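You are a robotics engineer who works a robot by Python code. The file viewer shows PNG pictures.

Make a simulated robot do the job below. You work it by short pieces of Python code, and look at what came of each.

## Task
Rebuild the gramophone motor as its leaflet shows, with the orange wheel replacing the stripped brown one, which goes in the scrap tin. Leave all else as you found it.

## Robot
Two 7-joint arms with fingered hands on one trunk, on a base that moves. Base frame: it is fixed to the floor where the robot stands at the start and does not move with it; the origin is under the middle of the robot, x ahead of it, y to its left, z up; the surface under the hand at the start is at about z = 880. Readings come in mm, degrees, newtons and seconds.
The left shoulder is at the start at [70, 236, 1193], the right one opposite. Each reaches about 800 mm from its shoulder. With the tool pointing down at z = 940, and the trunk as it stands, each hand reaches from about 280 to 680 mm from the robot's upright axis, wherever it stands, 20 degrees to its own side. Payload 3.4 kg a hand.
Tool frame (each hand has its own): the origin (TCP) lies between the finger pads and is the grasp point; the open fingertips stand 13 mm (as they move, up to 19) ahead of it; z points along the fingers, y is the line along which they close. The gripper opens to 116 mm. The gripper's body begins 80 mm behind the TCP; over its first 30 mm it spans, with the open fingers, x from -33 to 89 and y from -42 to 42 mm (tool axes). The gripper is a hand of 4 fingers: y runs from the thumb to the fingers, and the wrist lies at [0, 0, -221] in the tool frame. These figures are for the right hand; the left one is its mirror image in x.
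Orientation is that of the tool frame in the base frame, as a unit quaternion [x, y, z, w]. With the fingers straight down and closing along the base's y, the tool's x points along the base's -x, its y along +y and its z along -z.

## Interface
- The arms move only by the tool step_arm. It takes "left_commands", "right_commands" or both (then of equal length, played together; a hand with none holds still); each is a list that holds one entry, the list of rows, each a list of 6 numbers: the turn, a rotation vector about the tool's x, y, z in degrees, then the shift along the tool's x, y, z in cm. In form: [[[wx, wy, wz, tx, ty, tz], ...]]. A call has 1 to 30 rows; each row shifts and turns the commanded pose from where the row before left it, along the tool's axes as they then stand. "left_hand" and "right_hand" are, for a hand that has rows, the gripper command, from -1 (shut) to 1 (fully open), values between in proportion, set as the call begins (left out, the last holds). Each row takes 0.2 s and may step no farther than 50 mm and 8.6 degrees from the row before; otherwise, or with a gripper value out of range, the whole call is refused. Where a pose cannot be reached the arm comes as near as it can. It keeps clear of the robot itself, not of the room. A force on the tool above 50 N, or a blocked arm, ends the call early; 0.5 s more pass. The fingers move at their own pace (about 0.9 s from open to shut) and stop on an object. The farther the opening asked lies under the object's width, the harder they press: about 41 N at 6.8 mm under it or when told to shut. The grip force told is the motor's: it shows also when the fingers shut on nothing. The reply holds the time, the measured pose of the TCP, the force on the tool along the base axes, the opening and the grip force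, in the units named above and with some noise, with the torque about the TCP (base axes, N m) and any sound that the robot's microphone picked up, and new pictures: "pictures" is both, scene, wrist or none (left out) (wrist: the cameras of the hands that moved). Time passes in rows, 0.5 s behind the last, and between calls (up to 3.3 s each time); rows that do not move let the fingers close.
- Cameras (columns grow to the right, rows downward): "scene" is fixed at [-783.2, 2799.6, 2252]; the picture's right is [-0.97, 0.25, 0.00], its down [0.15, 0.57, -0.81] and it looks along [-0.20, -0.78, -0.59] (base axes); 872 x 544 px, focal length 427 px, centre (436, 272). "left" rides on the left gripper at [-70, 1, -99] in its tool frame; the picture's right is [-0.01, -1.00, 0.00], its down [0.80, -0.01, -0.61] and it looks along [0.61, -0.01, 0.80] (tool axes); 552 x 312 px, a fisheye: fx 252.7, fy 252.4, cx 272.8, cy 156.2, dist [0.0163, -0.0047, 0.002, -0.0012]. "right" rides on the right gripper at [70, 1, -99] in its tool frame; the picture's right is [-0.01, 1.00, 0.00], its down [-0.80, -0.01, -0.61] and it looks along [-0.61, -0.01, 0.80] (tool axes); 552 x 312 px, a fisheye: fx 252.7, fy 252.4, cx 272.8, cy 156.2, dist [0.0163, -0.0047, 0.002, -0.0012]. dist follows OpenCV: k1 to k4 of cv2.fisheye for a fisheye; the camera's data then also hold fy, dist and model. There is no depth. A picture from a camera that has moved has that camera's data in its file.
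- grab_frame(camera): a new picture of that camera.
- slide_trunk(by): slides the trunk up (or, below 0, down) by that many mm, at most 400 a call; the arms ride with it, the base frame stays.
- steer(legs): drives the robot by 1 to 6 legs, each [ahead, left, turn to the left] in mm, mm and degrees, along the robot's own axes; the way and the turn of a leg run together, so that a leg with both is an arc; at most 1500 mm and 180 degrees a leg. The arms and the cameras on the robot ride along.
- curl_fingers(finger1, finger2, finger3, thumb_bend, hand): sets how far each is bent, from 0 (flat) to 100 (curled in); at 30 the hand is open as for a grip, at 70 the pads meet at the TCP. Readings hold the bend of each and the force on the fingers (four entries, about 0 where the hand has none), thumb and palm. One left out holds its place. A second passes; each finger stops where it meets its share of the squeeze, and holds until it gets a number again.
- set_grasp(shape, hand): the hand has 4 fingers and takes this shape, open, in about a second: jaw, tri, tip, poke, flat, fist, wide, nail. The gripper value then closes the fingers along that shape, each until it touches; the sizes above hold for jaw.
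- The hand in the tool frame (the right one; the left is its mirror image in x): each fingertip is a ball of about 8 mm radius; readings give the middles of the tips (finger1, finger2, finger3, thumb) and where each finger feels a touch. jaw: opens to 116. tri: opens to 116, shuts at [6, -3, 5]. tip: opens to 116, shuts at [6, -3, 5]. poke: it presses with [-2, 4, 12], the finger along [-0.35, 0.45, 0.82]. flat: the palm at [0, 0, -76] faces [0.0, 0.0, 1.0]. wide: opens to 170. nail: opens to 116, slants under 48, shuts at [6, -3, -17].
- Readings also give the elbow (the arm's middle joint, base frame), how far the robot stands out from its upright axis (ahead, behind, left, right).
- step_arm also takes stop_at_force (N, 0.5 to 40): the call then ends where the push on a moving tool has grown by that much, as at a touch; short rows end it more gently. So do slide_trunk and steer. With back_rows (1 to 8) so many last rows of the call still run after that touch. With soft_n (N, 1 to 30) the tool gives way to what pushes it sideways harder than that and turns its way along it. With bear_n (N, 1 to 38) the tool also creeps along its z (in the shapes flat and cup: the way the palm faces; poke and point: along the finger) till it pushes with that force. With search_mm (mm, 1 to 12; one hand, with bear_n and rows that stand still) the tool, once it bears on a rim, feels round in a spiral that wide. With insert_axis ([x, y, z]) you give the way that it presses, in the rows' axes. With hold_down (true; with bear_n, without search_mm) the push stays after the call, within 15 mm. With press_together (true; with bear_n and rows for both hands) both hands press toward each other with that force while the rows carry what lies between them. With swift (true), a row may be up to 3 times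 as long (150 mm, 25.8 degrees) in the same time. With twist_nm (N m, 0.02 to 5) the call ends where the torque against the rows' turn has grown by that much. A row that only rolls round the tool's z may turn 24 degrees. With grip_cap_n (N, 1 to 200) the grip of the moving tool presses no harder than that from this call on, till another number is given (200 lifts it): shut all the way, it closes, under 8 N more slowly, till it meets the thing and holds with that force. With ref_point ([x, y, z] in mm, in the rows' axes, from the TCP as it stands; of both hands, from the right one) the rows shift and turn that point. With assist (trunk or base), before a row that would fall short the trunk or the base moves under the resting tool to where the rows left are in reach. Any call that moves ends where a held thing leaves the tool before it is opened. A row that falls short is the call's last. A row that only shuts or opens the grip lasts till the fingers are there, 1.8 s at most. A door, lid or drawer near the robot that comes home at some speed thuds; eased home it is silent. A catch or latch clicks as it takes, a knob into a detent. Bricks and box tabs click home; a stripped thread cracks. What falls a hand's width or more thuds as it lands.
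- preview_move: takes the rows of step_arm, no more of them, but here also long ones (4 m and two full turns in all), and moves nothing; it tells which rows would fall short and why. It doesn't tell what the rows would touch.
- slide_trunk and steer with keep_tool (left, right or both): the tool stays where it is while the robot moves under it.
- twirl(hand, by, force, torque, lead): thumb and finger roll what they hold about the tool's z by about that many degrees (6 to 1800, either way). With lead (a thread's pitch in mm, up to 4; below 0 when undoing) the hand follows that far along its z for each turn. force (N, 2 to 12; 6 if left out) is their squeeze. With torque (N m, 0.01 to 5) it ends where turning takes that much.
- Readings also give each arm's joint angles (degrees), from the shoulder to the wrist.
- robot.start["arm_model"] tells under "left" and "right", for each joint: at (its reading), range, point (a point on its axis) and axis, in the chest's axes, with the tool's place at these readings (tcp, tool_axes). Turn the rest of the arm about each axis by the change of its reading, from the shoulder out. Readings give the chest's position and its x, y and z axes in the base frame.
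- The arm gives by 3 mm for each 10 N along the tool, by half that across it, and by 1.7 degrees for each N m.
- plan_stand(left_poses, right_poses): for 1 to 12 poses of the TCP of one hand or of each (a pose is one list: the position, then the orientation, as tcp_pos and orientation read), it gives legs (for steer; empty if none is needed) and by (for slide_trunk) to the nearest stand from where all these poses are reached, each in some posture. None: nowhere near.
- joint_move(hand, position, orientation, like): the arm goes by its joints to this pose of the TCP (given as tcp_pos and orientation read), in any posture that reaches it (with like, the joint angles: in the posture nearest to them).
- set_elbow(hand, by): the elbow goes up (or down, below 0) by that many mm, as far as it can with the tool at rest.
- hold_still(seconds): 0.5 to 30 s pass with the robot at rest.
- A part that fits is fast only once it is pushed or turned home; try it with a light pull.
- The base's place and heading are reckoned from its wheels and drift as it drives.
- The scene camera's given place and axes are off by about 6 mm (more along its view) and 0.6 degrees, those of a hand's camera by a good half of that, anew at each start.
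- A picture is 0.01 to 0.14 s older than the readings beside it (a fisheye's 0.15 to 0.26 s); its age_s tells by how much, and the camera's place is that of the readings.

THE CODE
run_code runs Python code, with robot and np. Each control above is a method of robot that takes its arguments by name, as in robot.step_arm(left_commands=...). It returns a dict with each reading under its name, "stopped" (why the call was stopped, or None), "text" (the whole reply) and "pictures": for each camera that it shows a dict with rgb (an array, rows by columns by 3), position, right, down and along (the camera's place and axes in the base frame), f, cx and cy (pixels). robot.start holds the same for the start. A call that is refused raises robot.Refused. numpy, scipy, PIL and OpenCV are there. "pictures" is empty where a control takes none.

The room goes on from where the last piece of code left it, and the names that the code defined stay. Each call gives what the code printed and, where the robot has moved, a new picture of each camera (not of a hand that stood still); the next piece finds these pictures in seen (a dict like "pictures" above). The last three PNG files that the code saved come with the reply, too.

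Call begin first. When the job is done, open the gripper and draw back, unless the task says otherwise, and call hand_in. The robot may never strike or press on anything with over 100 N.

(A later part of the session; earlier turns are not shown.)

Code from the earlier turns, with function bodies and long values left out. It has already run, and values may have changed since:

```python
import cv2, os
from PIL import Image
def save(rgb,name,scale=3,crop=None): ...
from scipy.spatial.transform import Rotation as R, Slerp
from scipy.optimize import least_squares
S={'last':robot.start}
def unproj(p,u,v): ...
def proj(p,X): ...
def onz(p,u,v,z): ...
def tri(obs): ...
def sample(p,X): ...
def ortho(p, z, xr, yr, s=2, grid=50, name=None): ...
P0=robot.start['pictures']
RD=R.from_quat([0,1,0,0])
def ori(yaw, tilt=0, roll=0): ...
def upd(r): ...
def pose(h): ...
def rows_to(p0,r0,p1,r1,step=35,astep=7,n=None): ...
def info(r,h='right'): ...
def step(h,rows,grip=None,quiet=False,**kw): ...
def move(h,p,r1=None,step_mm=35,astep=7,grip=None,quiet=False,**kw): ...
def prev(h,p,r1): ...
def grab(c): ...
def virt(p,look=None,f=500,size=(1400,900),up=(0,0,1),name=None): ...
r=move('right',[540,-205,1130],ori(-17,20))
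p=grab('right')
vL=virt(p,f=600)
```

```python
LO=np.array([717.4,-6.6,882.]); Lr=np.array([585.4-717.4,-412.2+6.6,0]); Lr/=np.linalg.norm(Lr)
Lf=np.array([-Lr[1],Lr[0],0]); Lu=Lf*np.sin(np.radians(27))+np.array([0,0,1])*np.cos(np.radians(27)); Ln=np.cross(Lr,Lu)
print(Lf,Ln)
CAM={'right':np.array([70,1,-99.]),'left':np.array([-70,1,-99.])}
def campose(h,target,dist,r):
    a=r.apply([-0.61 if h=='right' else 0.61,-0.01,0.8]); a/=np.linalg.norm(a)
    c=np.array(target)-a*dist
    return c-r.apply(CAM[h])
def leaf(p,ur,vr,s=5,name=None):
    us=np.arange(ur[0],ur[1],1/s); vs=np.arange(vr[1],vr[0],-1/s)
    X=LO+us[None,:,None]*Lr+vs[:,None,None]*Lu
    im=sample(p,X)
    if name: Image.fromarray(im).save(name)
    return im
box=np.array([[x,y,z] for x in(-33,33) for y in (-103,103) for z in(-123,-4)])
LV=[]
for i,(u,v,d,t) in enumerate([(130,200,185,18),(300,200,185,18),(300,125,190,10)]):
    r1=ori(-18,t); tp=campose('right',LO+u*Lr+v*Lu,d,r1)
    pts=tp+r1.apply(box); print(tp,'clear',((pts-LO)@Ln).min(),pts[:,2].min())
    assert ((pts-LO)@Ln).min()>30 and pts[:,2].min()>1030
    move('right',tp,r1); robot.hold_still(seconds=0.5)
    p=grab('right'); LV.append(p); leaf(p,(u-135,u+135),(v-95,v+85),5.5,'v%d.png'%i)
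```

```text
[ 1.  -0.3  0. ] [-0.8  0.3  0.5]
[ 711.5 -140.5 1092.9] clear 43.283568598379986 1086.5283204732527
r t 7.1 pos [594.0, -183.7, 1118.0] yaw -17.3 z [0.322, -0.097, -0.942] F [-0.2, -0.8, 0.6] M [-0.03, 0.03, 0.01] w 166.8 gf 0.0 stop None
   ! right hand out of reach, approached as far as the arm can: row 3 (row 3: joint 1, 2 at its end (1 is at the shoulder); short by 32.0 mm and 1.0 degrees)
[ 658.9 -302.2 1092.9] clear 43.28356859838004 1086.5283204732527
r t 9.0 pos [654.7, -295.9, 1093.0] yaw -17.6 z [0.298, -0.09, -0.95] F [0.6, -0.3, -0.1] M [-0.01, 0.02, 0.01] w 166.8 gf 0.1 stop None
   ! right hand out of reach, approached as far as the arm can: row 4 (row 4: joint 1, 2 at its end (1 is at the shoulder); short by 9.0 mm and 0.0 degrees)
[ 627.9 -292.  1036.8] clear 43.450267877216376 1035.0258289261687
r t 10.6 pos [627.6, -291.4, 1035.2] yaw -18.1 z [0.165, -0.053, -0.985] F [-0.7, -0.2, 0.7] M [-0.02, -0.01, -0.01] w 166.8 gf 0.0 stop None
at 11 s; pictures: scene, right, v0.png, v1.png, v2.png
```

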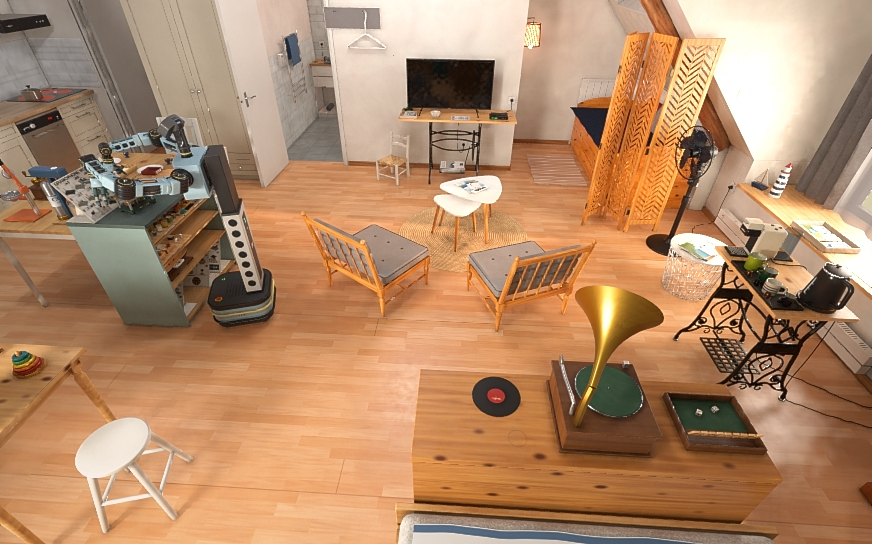

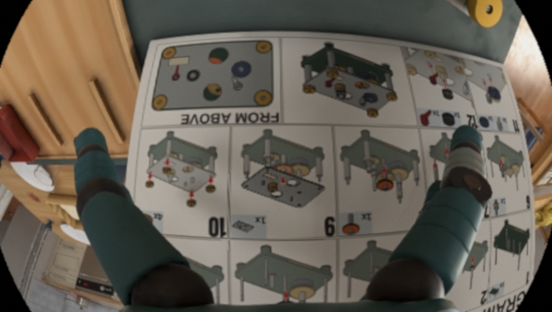

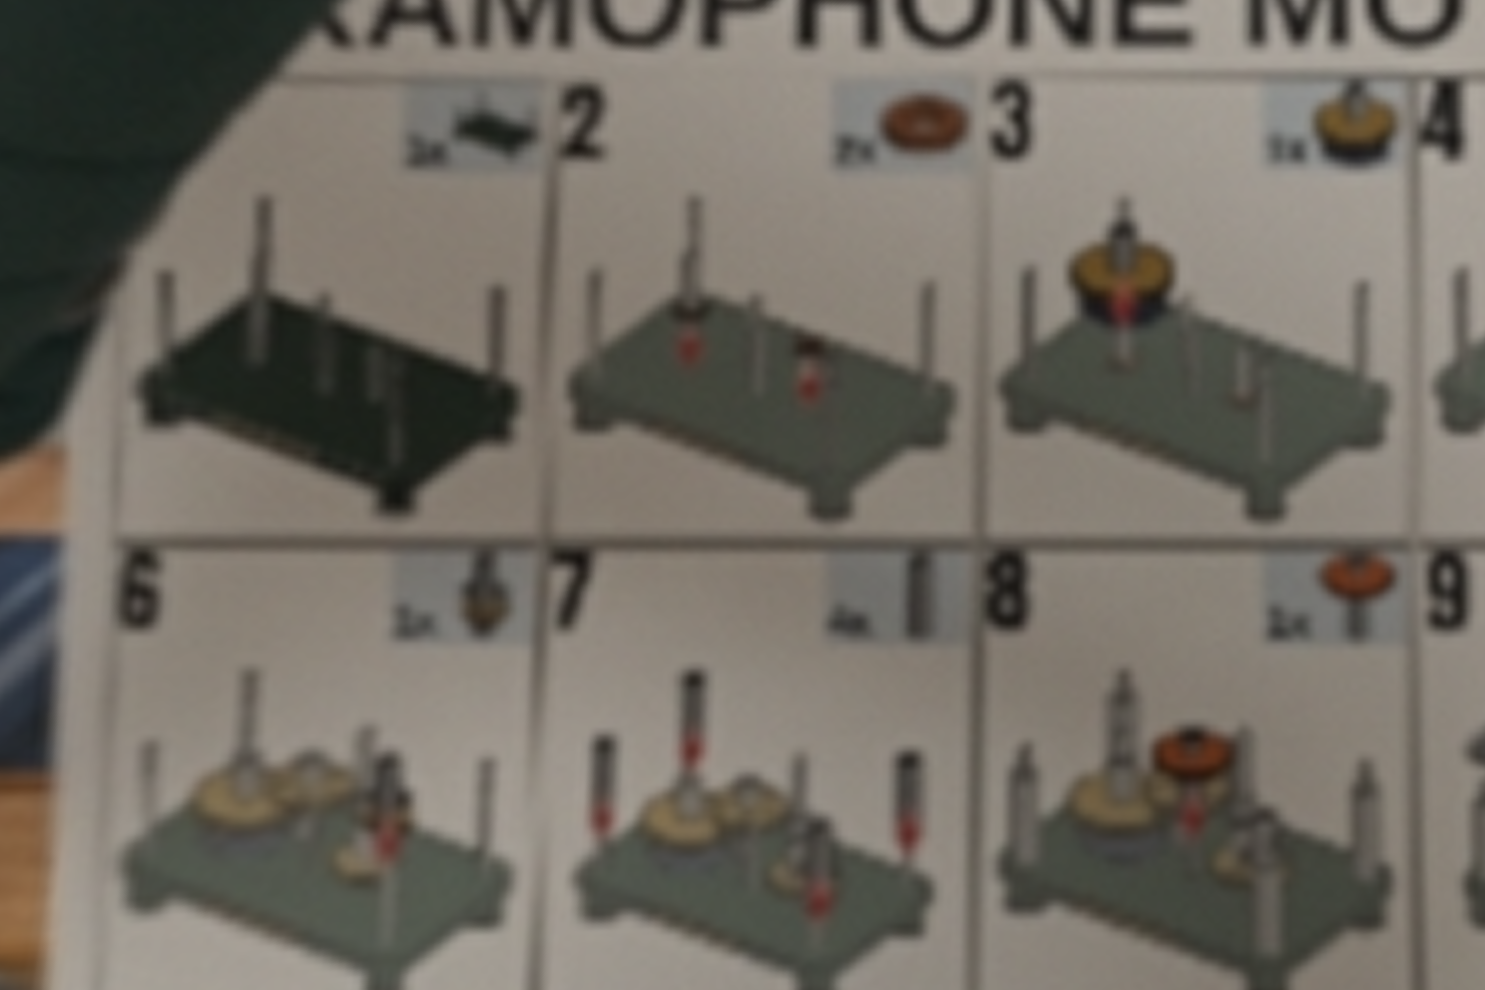

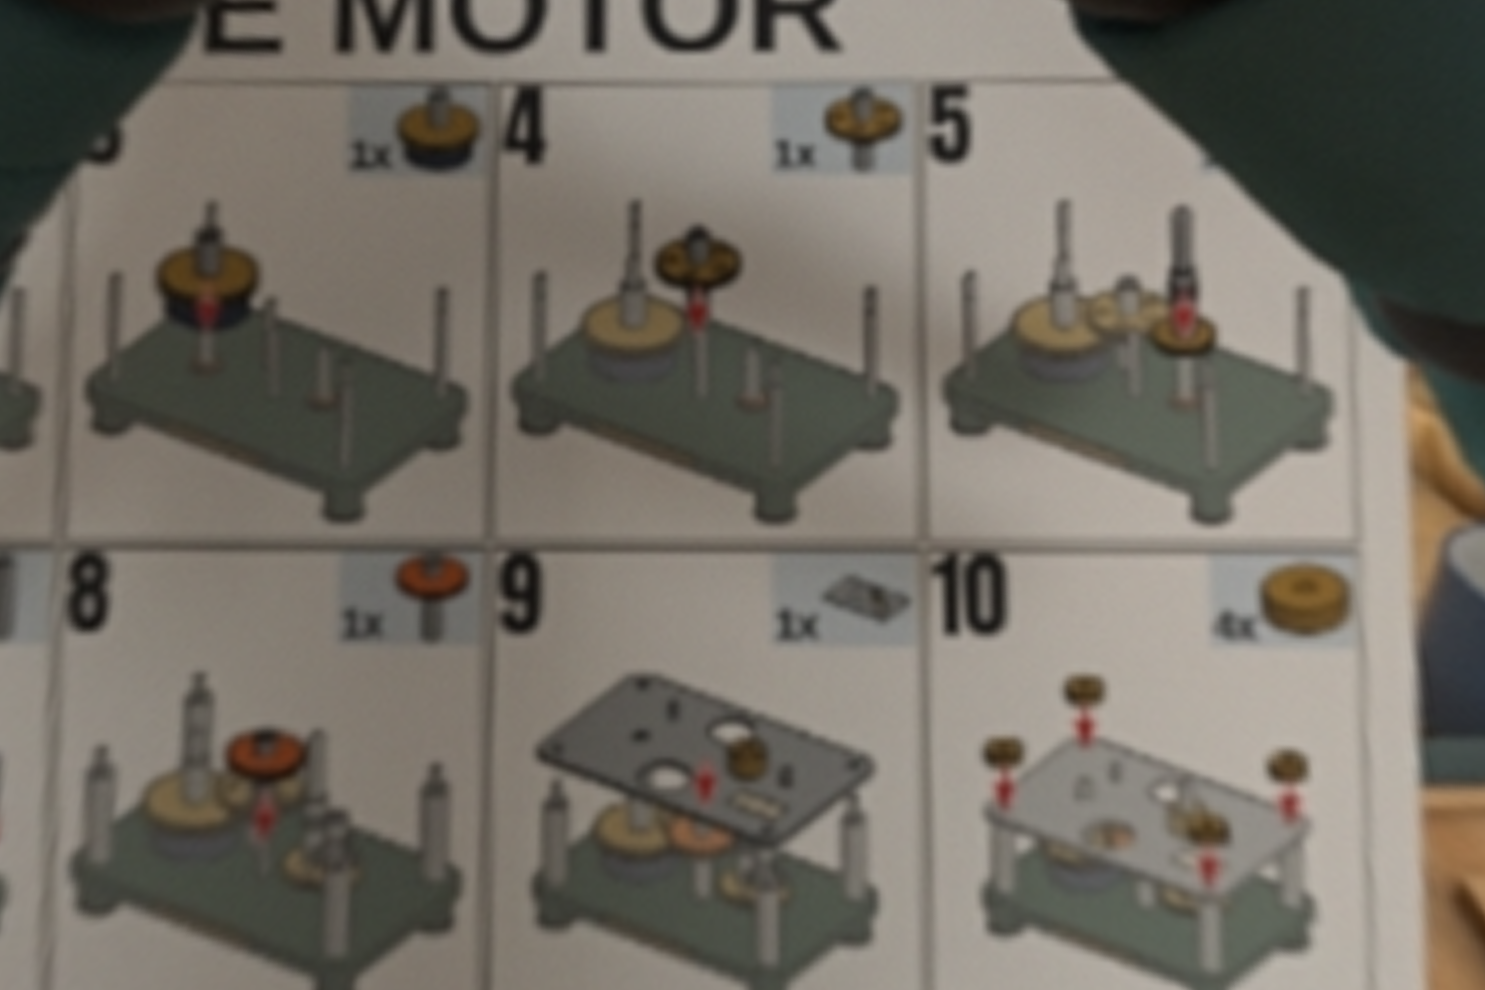

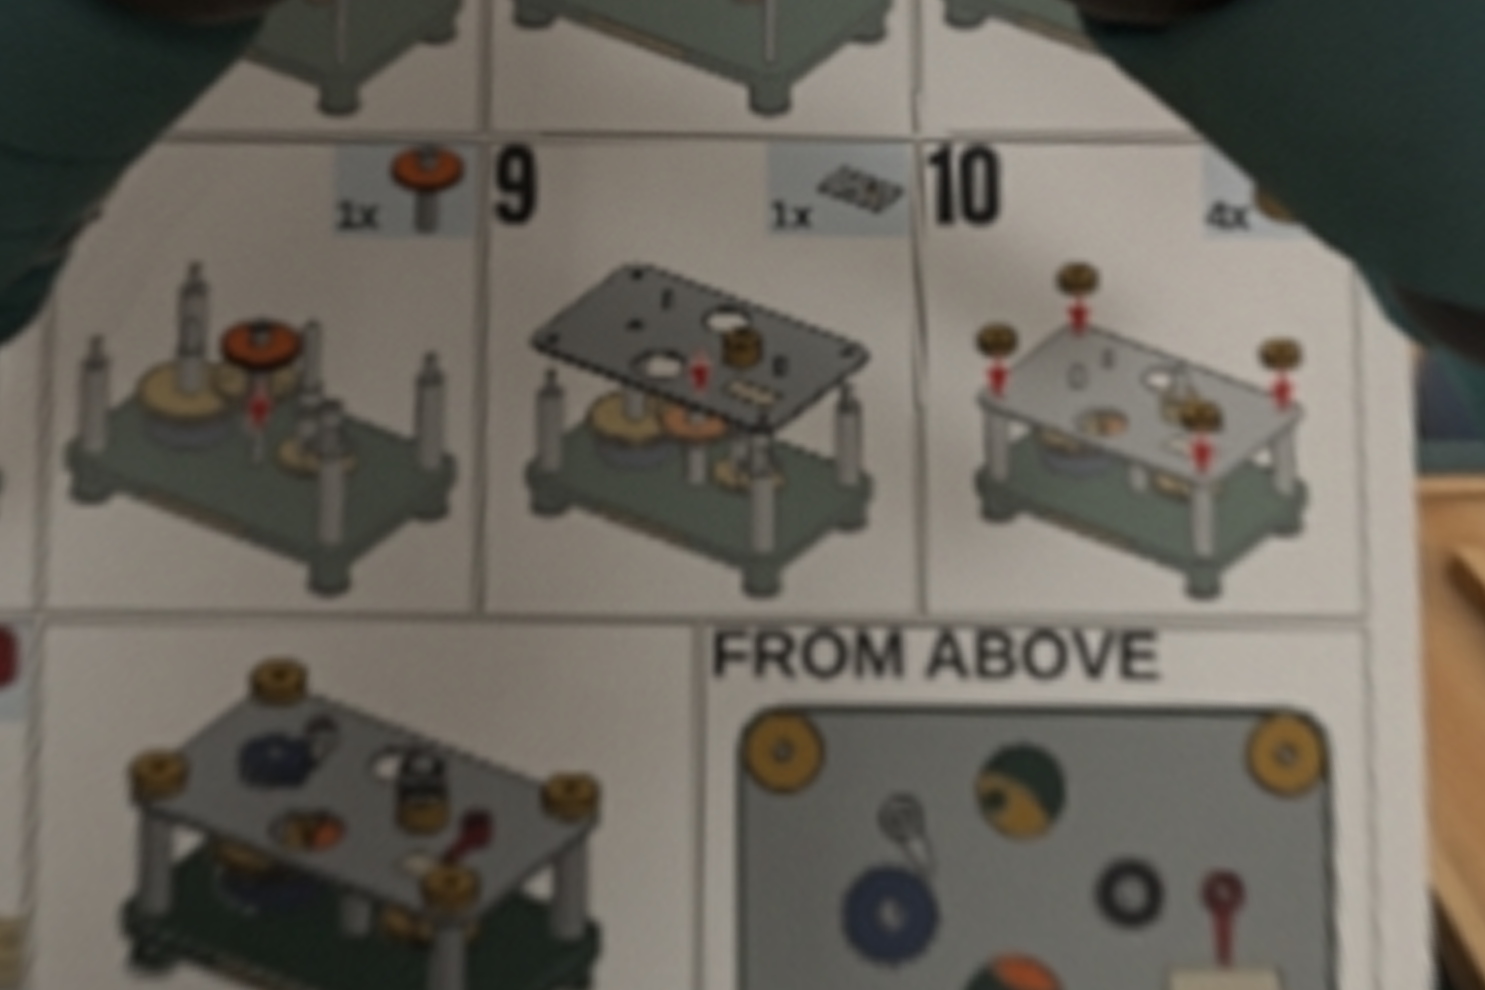

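```python
print(S['last']['right_joint angles'],S['last']['right_elbow'])
leaf(LV[2],(160,430),(-5,95),5.5,'v0.png')
r=move('right',[610,-250,1075],ori(-18,0))
r1=ori(-18,0)
prev('right',[655,-130,1045],r1)
r=move('right',[650,-140,1050],r1); print(r['right_joint angles'],r['right_elbow'])
robot.hold_still(seconds=0.5)
p=grab('right'); LV.append(p); leaf(p,(0,190),(-5,100),8,'v1.png')
```

```text
[-67.1, 145.5, 59.7, 63.0, -72.4, 76.4, 131.5] [296.6, -370.2, 1274.5]
r t 12.6 pos [626.4, -290.0, 1036.8] yaw -18.1 z [0.165, -0.053, -0.985] F [0.1, 0.0, -0.2] M [-0.01, 0.0, 0.01] w 166.8 gf 0.0 stop None
   ! right hand out of reach, approached as far as the arm can: row 1 (row 1: joint 1, 2 at its end (1 is at the shoulder); short by 29.0 mm and 5.0 degrees)
right hand would fall short: row 1, 2 (row 1: joint 1, 2 at its end (1 is at the shoulder); short by 78.0 mm and 4.0 degrees; no clear posture reaches the last pose from here; it does with the base 100.0 mm ahead and 0.0 to the left; it does with the tool turned by [14.0, -27.0, 0.0] degrees about the base axes; with assist the robot looks for a place from which the rows are in reach)
right fingertips at the last pose, as now bent (base frame): [[665.0, -36.0, 1057.0], [702.0, -48.0, 1057.0], [644.0, -224.0, 1058.0], [608.0, -213.0, 1058.0]]
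r t 13.2 pos [625.8, -285.2, 1036.4] yaw -18.1 z [0.165, -0.055, -0.985] F [0.0, -0.3, 0.1] M [0.03, 0.0, 0.01] w 166.8 gf 0.0 stop None
   ! right hand out of reach, approached as far as the arm can: row 1 (row 1: joint 1, 2 at its end (1 is at the shoulder); short by 27.0 mm and 2.0 degrees)
[-66.6, 145.6, 59.5, 64.0, -72.3, 76.5, 132.5] [295.4, -367.8, 1276.8]
at 14 s; pictures: scene, right, v0.png, v1.png
```

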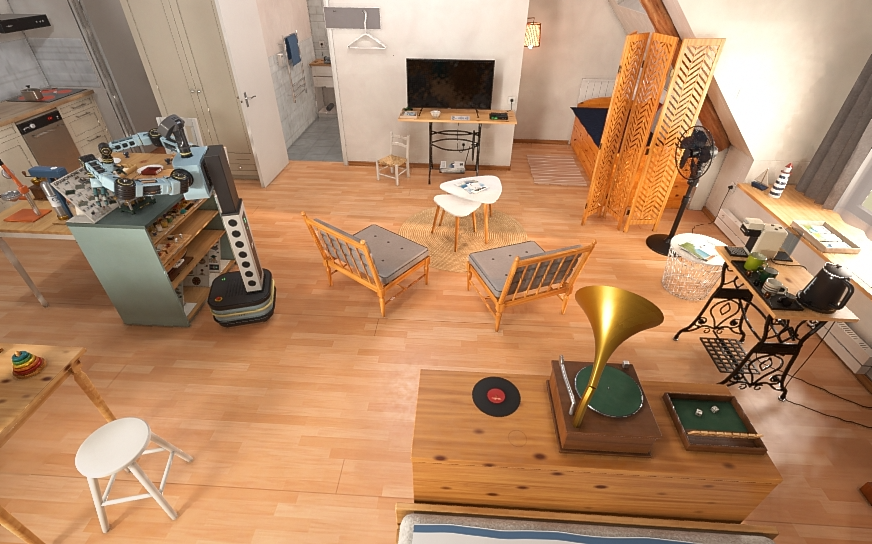

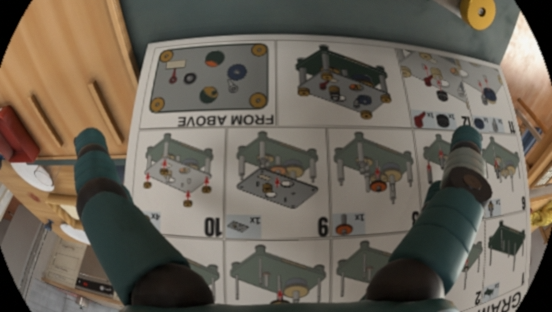

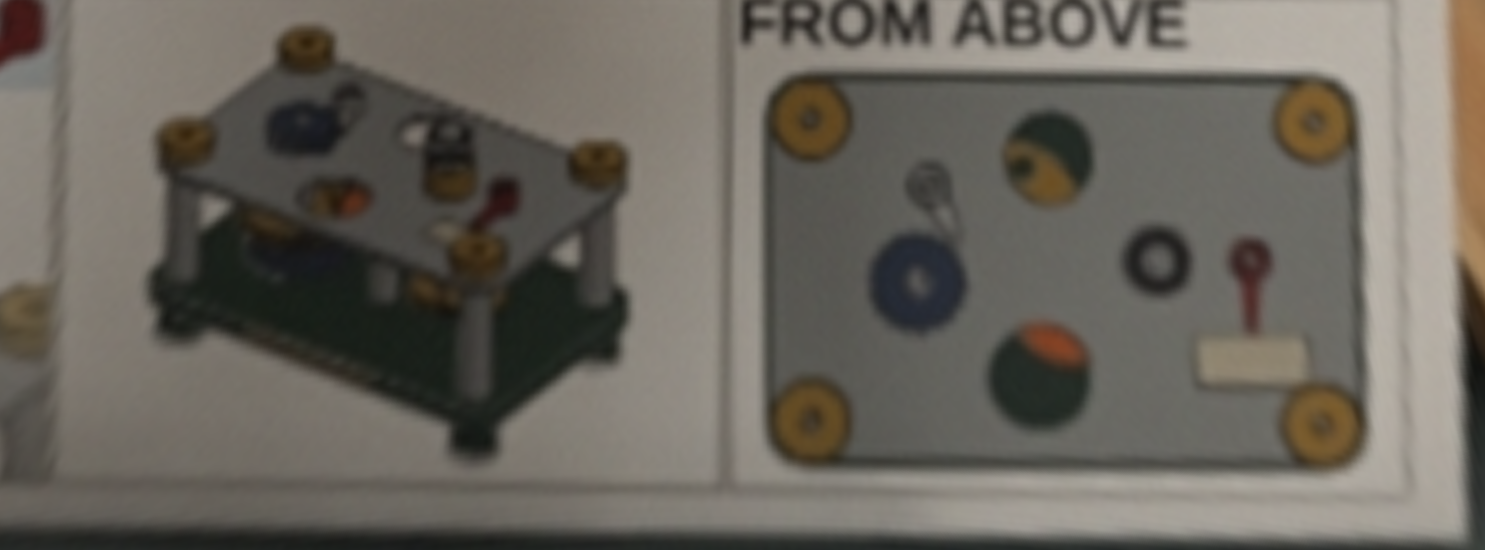

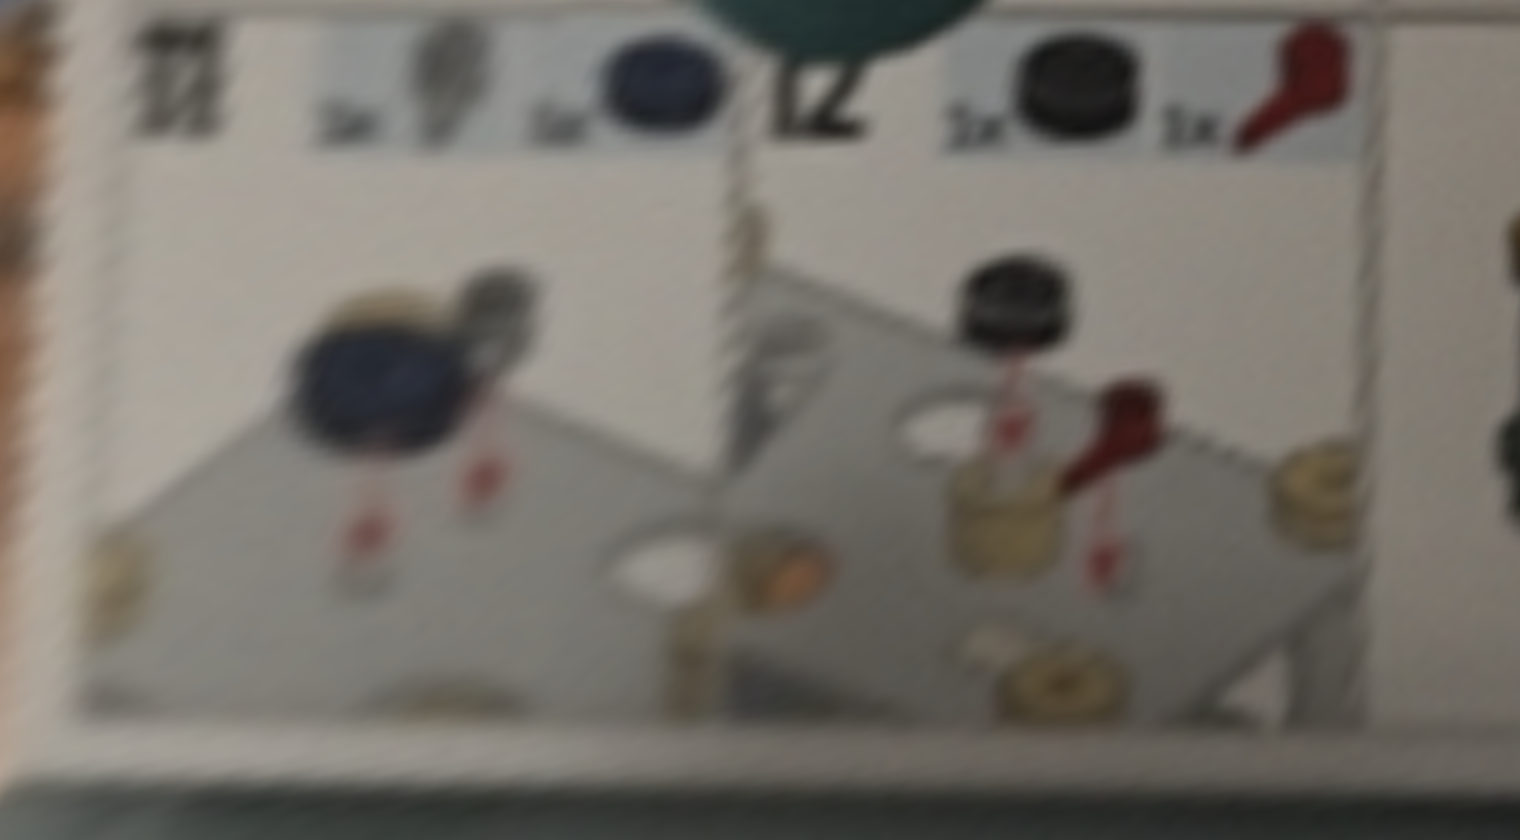

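```python
r=move('right',[520,-330,1110],ori(-18,10))
r=move('right',[420,-340,1150],ori(-18,0)); print(r['right_joint angles'],r['right_elbow'])
AM=robot.start['arm_model']
def fk(h,q):
    m=AM[h]; T=np.eye(4); pts=[]
    for i in range(7):
        a=np.array(m['axis'][i]); a=a/np.linalg.norm(a); pt=np.array(m['point'][i])
        pts.append(T[:3,:3]@pt+T[:3,3])
        Rm=R.from_rotvec(a*np.radians(q[i]-m['at'][i])).as_matrix()
        Ti=np.eye(4); Ti[:3,:3]=Rm; Ti[:3,3]=pt-Rm@pt; T=T@Ti
    return T[:3,:3]@np.array(m['tcp'])+T[:3,3], T[:3,:3]@np.array(m['tool_axes']).T, np.array(pts)
def chest():
    return np.array(S['last']['chest position']),np.array(S['last']['chest axes']).T
def ik(h,p,r,q0,ch=None):
    c,C=chest() if ch is None else ch; pl=C.T@(np.array(p)-c); Rl=C.T@r.as_matrix()
    rg=np.array(AM[h]['range']); mid=rg.mean(1); half=(rg[:,1]-rg[:,0])/2
    def f(q):
        pp,RR,_=fk(h,q)
        return np.r_[pp-pl,200*R.from_matrix(Rl.T@RR).as_rotvec(),0.8*((q-mid)/half)**3]
    s=least_squares(f,np.clip(q0,rg[:,0]+1,rg[:,1]-1),bounds=(rg[:,0],rg[:,1]))
    return s.x,np.linalg.norm(s.fun[:6]),c+C@fk(h,s.x)[2][3]
c,C=chest(); print(c+C@fk('right',r['right_joint angles'])[0],r['right_tcp_pos'])
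for tgt in ([420,-340,1150],[510,-185,1000],[599,-141,985],[335,-598,940]):
  for q0 in ([80,30,70,80,90,90,0],[80,30,-70,80,-90,90,0],[80,30,-70,80,90,-90,0],[80,30,70,80,-90,-90,0]):
    print(tgt,*ik('right',tgt,ori(-18),np.array(q0,float)))
```

```text
r t 15.6 pos [520.0, -332.2, 1111.8] yaw -18.3 z [0.163, -0.052, -0.985] F [0.0, -0.2, -0.5] M [0.01, -0.03, 0.03] w 166.8 gf 0.0 stop None
r t 17.2 pos [419.5, -340.2, 1150.4] yaw -17.8 z [0.002, 0.002, -1.0] F [-0.6, -0.6, 0.8] M [0.01, 0.0, 0.02] w 166.8 gf 0.1 stop None
[-34.3, 113.0, 56.0, 103.8, -66.5, 103.0, 141.1] [157.4, -477.2, 1290.7]
[ 415.4 -339.2 1150.8] [419.5, -340.2, 1150.4]
[420, -340, 1150] [158.5 -21.3 142.  102.5  30.8  74.5  66.5] 0.00767816421778736 [ 186.4 -152.8 1428.9]
[420, -340, 1150] [ 128.3   69.  -103.6  102.5  -71.6  108.6  143. ] 0.0033630200047495735 [ 171.1 -481.  1266.1]
[420, -340, 1150] [ 125.1   69.2  -99.9  102.5  107.6 -109.6  -36.7] 0.0032675420534156873 [ 173.3 -481.4 1261.6]
[420, -340, 1150] [ 102.8  -23.    72.4  112.6 -101.4 -115.   172. ] 133.6977255946905 [ 323.4 -154.  1260.9]
[510, -185, 1000] [123.9 -23.  147.   72.   47.1  77.6  84.1] 52.817692416202284 [ 296.8 -143.2 1318.1]
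[510, -185, 1000] [ 105.3   40.7 -105.7   91.5  -78.5   84.2  156.6] 0.0030084129629172228 [ 288.7 -393.3 1246.5]
[510, -185, 1000] [ 99.3  41.7 -97.7  91.5  96.9 -88.4 -22.8] 0.001369659799657777 [ 290.3 -396.3 1226.7]
[510, -185, 1000] [135.  -23.  147.  124.3 -74.6 -59.3 172. ] 169.02358867515576 [ 268.7 -143.1 1359.6]
[599, -141, 985] [110.9 -23.  147.   44.2  40.9  77.8 103.7] 13.372599151156962 [ 318.9 -143.2 1263.7]
[599, -141, 985] [  97.3   18.3 -102.2   55.2  -78.6   85.9  143.7] 0.0020445730097624682 [ 336.5 -295.2 1222.5]
[599, -141, 985] [ 93.   18.9 -93.4  55.2  93.7 -89.6 -35.8] 0.0018083336382744197 [ 337.2 -297.2 1206.6]
[599, -141, 985] [122.6 -23.  147.  104.6 -66.2 -57.6 172. ] 201.08786344834868 [ 299.7 -143.2 1312.7]
[335, -598, 940] [103.8   9.1 106.7  89.6  75.6  71.8  13.6] 0.0004558637633506753 [ 329.5 -306.3 1249.5]
[335, -598, 940] [ 13.5 111.  -41.   89.6 -67.2  65.3  92.5] 0.0004332794219482592 [  71.8 -497.7 1278. ]
[335, -598, 940] [ 35.1 104.8 -53.3  89.6 102.8 -73.2 -84.8] 0.0007528232682269409 [  56.2 -506.  1243.4]
[335, -598, 940] [102.1   6.8 104.5 101.4 -90.  -72.  172. ] 45.58433561305278 [ 333.3 -295.6 1243.6]
at 17 s; pictures: scene, right
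```

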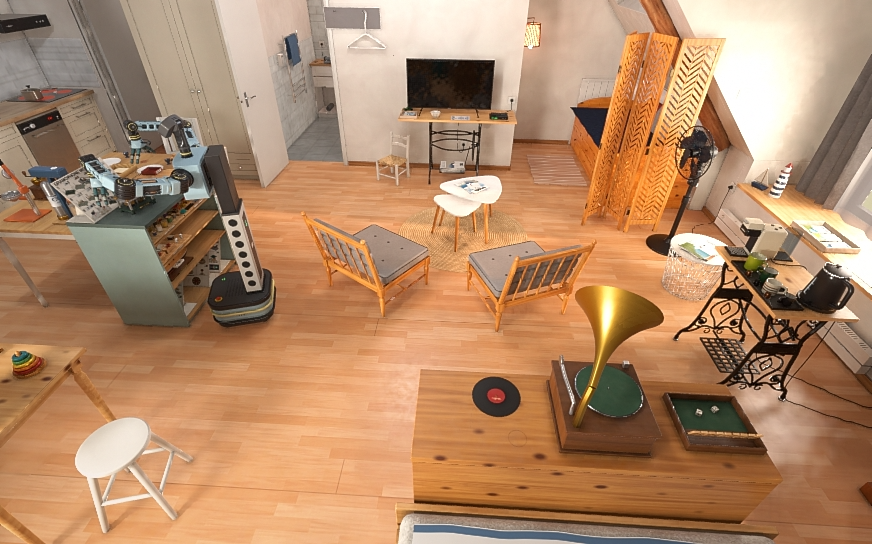

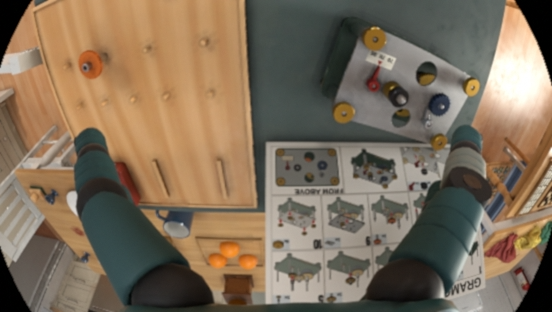

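```python
r=upd(robot.slide_trunk(by=120)); info(r); print(r['chest position'])
q,e,el=ik('right',[430,-300,1230],ori(-18),np.array([100,40,-90,90,97,-88,-23.])); print(q,e,el)
try:
    r=upd(robot.joint_move(hand='right',position=[430,-300,1230],orientation=ori(-18).as_quat().tolist(),like=q.tolist())); info(r); print(r['right_joint angles'],r['right_elbow']); print(r['text'][-400:])
except robot.Refused as ex: print(ex)
```

```text
r t 19.3 pos [419.7, -340.0, 1268.0] yaw -17.8 z [0.002, 0.002, -1.0] F [0.2, 0.1, 0.4] M [0.01, 0.0, -0.01] w 166.8 gf 0.0 stop None
[2.9, -1.4, 1315.5]
[ 118.2   66.2  -99.   106.9  105.9 -102.8  -30.4] 0.0024274878528694954 [ 191.9 -475.  1376.5]
r t 24.7 pos [430.4, -299.4, 1231.1] yaw -18.2 z [-0.004, 0.001, -1.0] F [0.4, 0.3, 0.0] M [0.02, -0.02, 0.0] w 166.9 gf 0.0 stop None
[115.4, 66.5, -94.5, 107.3, 105.5, -104.8, -29.4] [194.2, -476.8, 1364.6]
, -12.0], [-18.7, -93.2, -12.5], [17.8, -92.6, -12.3]]
right_joint angles: [115.4, 66.5, -94.5, 107.3, 105.5, -104.8, -29.4]
right_elbow: [194.2, -476.8, 1364.6]
trunk travel left (down, up): [-820.0, 120.0]
robot x, y, heading: [0.3, 0.8, -0.2]
stands out: [574.0, 263.0, 476.0, 542.0]
chest position: [3.4, -0.6, 1310.9]
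chest axes: [[1.0, 0.0, -0.0027], [0.0, 1.0, 0.0004], [0.0027, -0.0004, 1.0]]
at 25 s; pictures: scene, right, left
```

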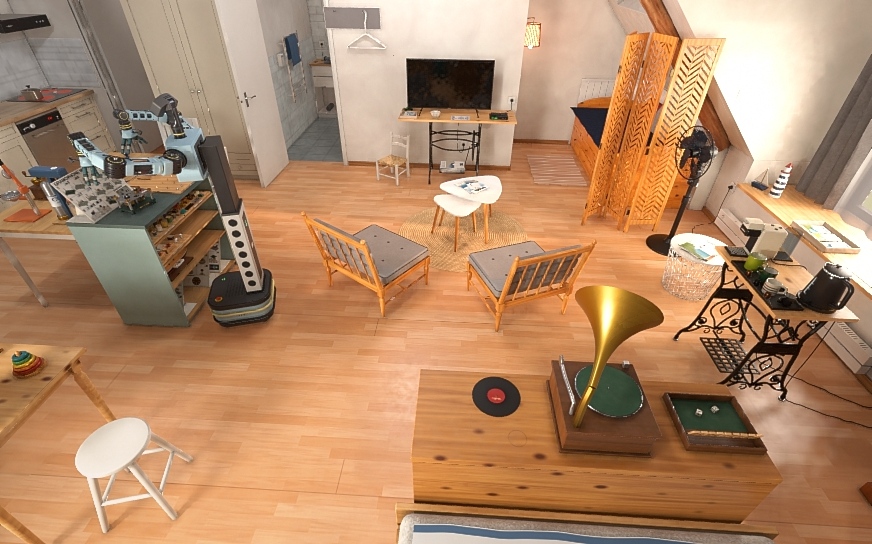

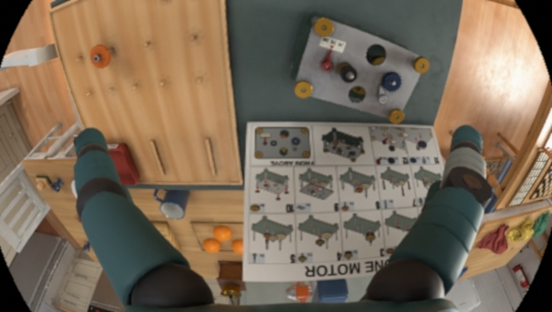

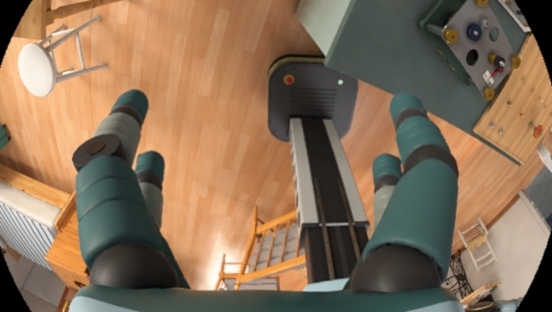

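```python
hbox=np.array([[x,y,z] for x in(-33,33) for y in (-103,103) for z in(-123,10)]+[[x,y,z] for x in(-45,100) for y in (-45,45) for z in(-260,-80)])
def clear(tp,r1,h='right'):
    b=hbox*[1 if h=='right' else -1,1,1]
    pts=np.array(tp)+r1.apply(b); return ((pts-LO)@Ln).min(),pts[:,2].min()
def shot(h='right',wait=0.5):
    r=upd(robot.hold_still(seconds=wait)); g=robot.grab_frame(camera=h); p=dict(g['pictures'][h])
    p['tcp']=np.array(r[h+'_tcp_pos']); p['rot']=R.from_quat(r[h+'_orientation']); p['tips']=np.array(r[h+'_fingertips']); p['h']=h
    return p
V={}
MC=np.array([514,-185,975.])
for i,(yaw,t,d) in enumerate([(-32,-15,200),(30,-10,205),(-100,-10,205)]):
    r1=ori(yaw,t); tp=campose('right',MC,d,r1); print(tp,clear(tp,r1))
    assert clear(tp,r1)[0]>30 and clear(tp,r1)[1]>1025
    r=move('right',tp,r1); print(r['right_joint angles'])
    V[i]=shot(); save(V[i]['rgb'],'v%d.png'%i,3)
```

```text
[ 485.7 -166.2 1046.3] (np.float64(171.13340519303534), np.float64(1028.05470627069))
r t 26.7 pos [485.2, -165.5, 1047.4] yaw -31.7 z [-0.213, 0.135, -0.968] F [-0.5, 0.6, 0.7] M [-0.02, -0.02, 0.04] w 166.9 gf 0.0 stop None
[92.1, 39.6, -102.1, 85.4, 106.9, -82.9, -15.2]
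[ 476.8 -205.3 1047.5] (np.float64(130.55390458635526), np.float64(1031.8858310879068))
r t 29.5 pos [477.2, -205.2, 1047.6] yaw 30.1 z [-0.154, -0.087, -0.984] F [0.0, -0.4, 0.4] M [-0.01, 0.0, -0.01] w 166.9 gf 0.0 stop None
[93.3, 41.5, -103.0, 91.9, 95.6, -88.6, -70.6]
[ 522.4 -143.5 1047.5] (np.float64(100.84161080919597), np.float64(1031.8858310879068))
r t 34.5 pos [521.1, -143.1, 1047.2] yaw -100.2 z [0.032, 0.173, -0.984] F [1.0, 0.5, 0.1] M [-0.01, 0.0, 0.02] w 166.9 gf 0.0 stop None
[92.4, 40.3, -102.3, 90.7, 96.7, -70.4, 58.9]
at 35 s; pictures: scene, right, v0.png, v1.png, v2.png
```

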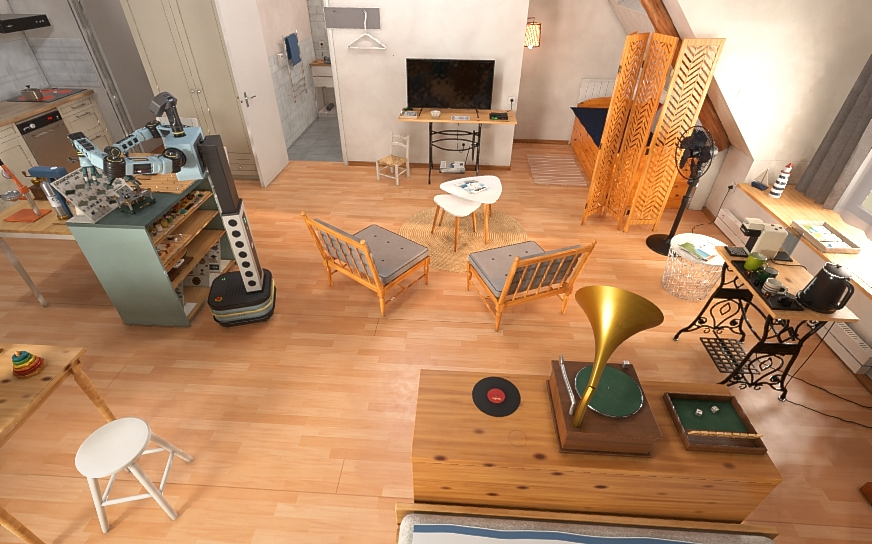

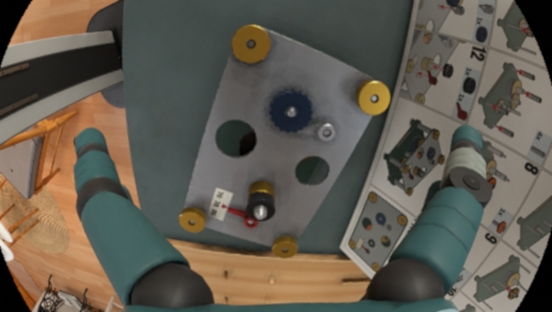

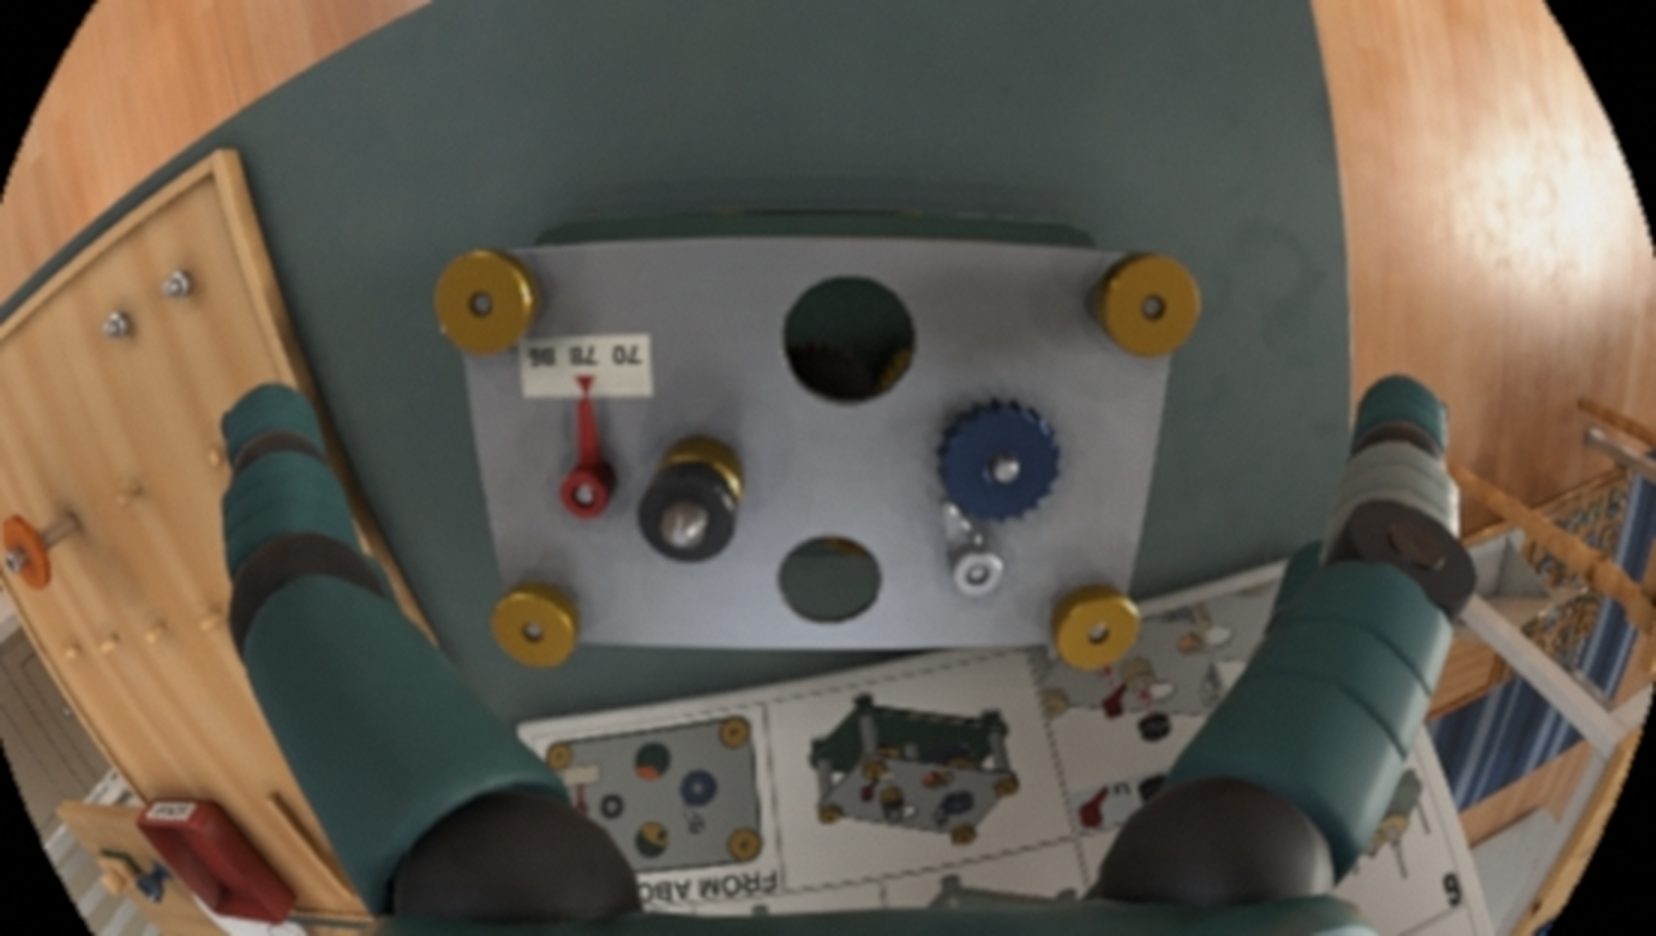

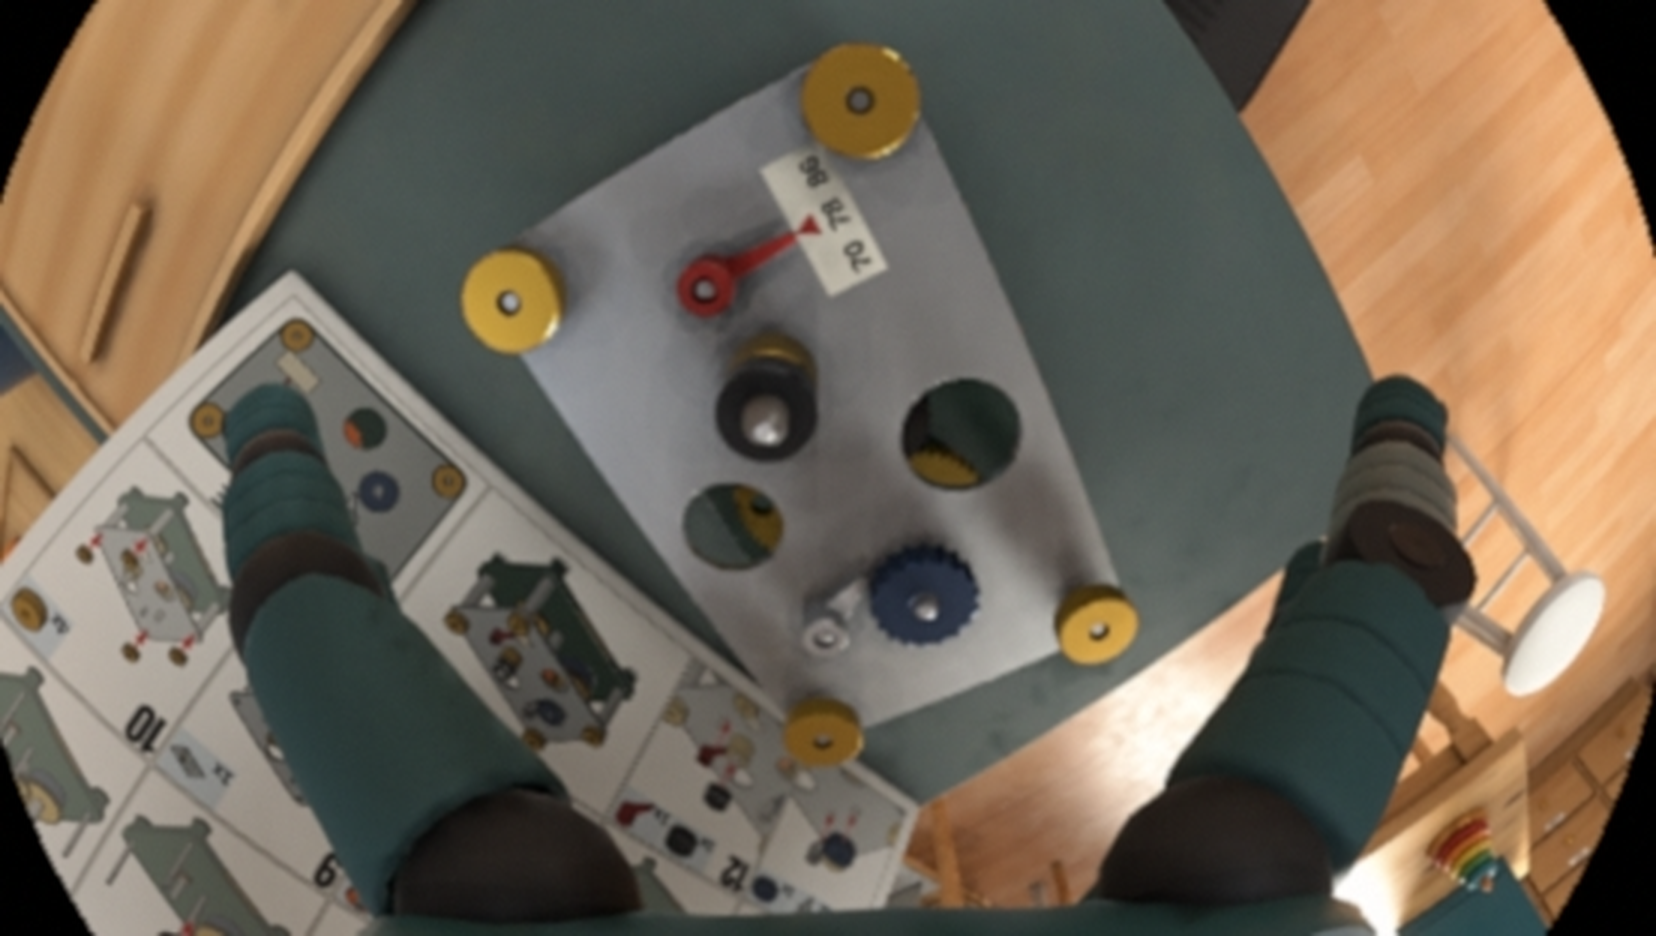

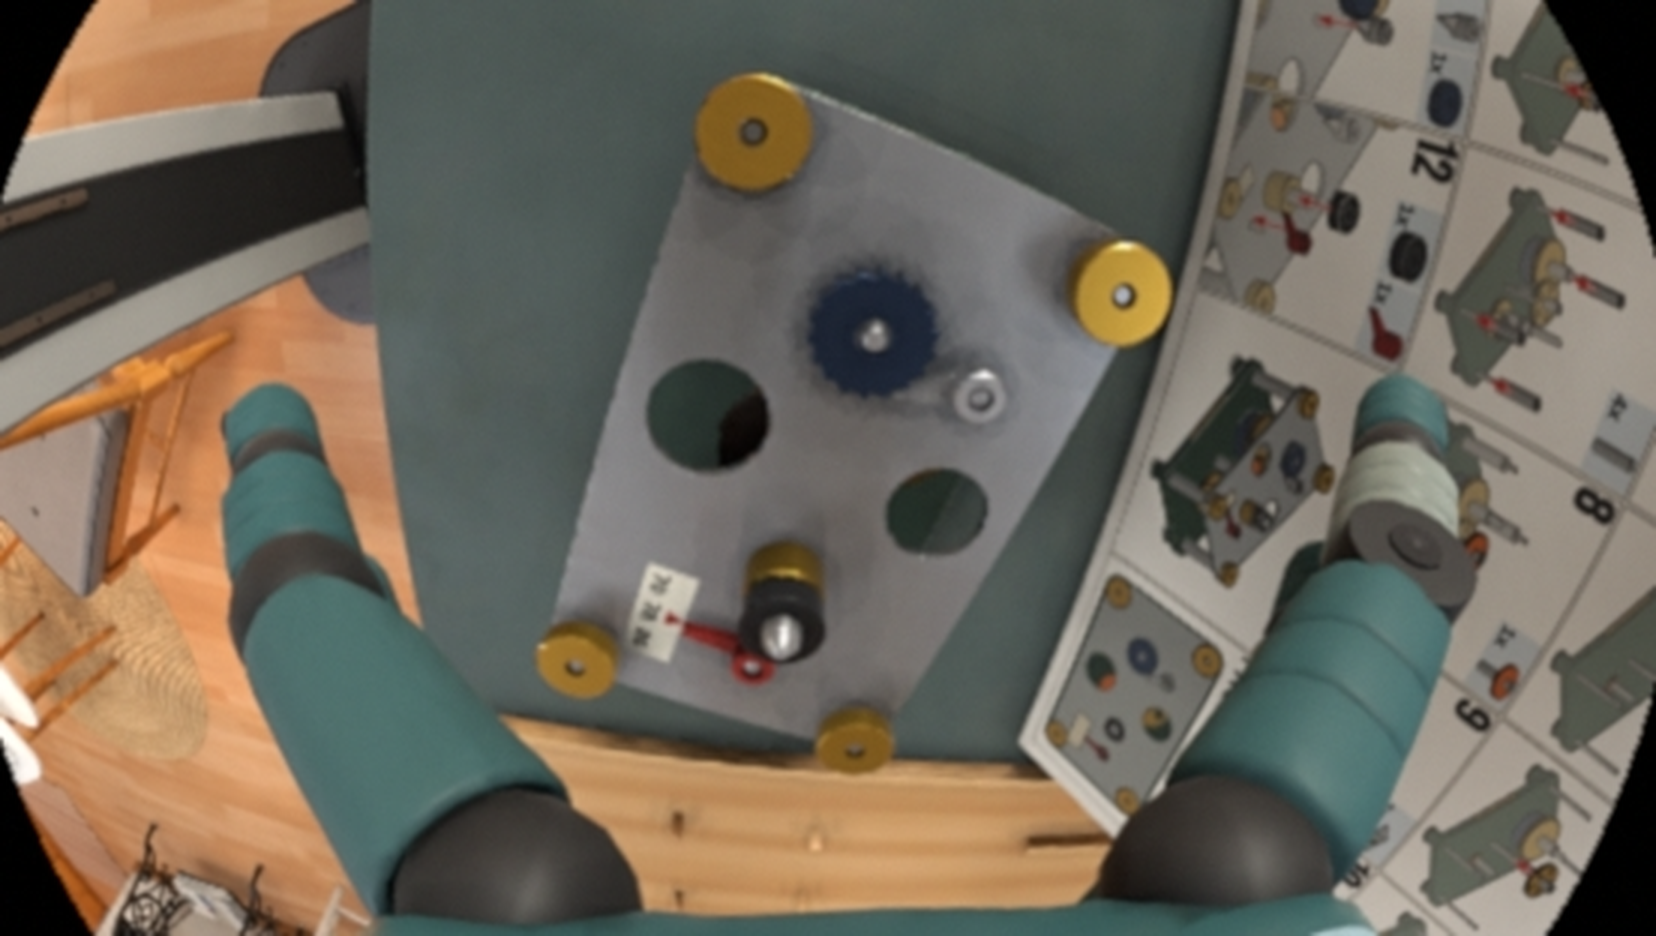

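```python
r=move('right',[490,-170,1090],ori(-40,0))
for i,(yaw,t,d,zz) in [(3,(-32,25,215,950)),(4,(55,30,235,955))]:
    r1=ori(yaw,t); tp=campose('right',[514,-185,zz],d,r1); print(tp,clear(tp,r1))
    prev('right',tp,r1)
    r=move('right',[tp[0],tp[1],1080],r1)
    r=move('right',tp,r1); print(r['right_joint angles'])
    V[i]=shot(); save(V[i]['rgb'][::-1,::-1],'v%d.png'%i,3)
    r=move('right',[tp[0],tp[1],1080],r1)
    break
```

```text
r t 37.4 pos [490.7, -172.0, 1090.1] yaw -40.0 z [0.0, 0.006, -1.0] F [0.5, -0.1, 0.2] M [0.02, -0.02, 0.02] w 166.9 gf 0.1 stop None
[ 442.4 -138.9  989.7] (np.float64(195.93348440050679), np.float64(966.700634749608))
every row is in reach
right fingertips at the last pose, as now bent (base frame): [[473.0, -48.0, 992.0], [502.0, -67.0, 1008.0], [403.0, -224.0, 1009.0], [374.0, -206.0, 993.0]]
r t 39.4 pos [443.3, -138.4, 1080.4] yaw -31.9 z [0.355, -0.223, -0.908] F [0.9, -0.7, 0.4] M [-0.04, 0.0, 0.0] w 166.9 gf 0.0 stop None
r t 40.5 pos [441.7, -139.6, 989.9] yaw -32.2 z [0.36, -0.232, -0.904] F [0.2, -0.2, -1.5] M [-0.03, 0.02, -0.02] w 166.9 gf 0.1 stop None
[95.0, 32.9, -117.5, 118.8, 59.0, -80.1, 35.4]
r t 42.2 pos [442.2, -138.6, 1078.2] yaw -32.0 z [0.359, -0.227, -0.905] F [0.6, 0.2, -0.6] M [0.01, 0.01, -0.03] w 166.9 gf 0.0 stop None
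at 42 s; pictures: scene, right, v3.png
```

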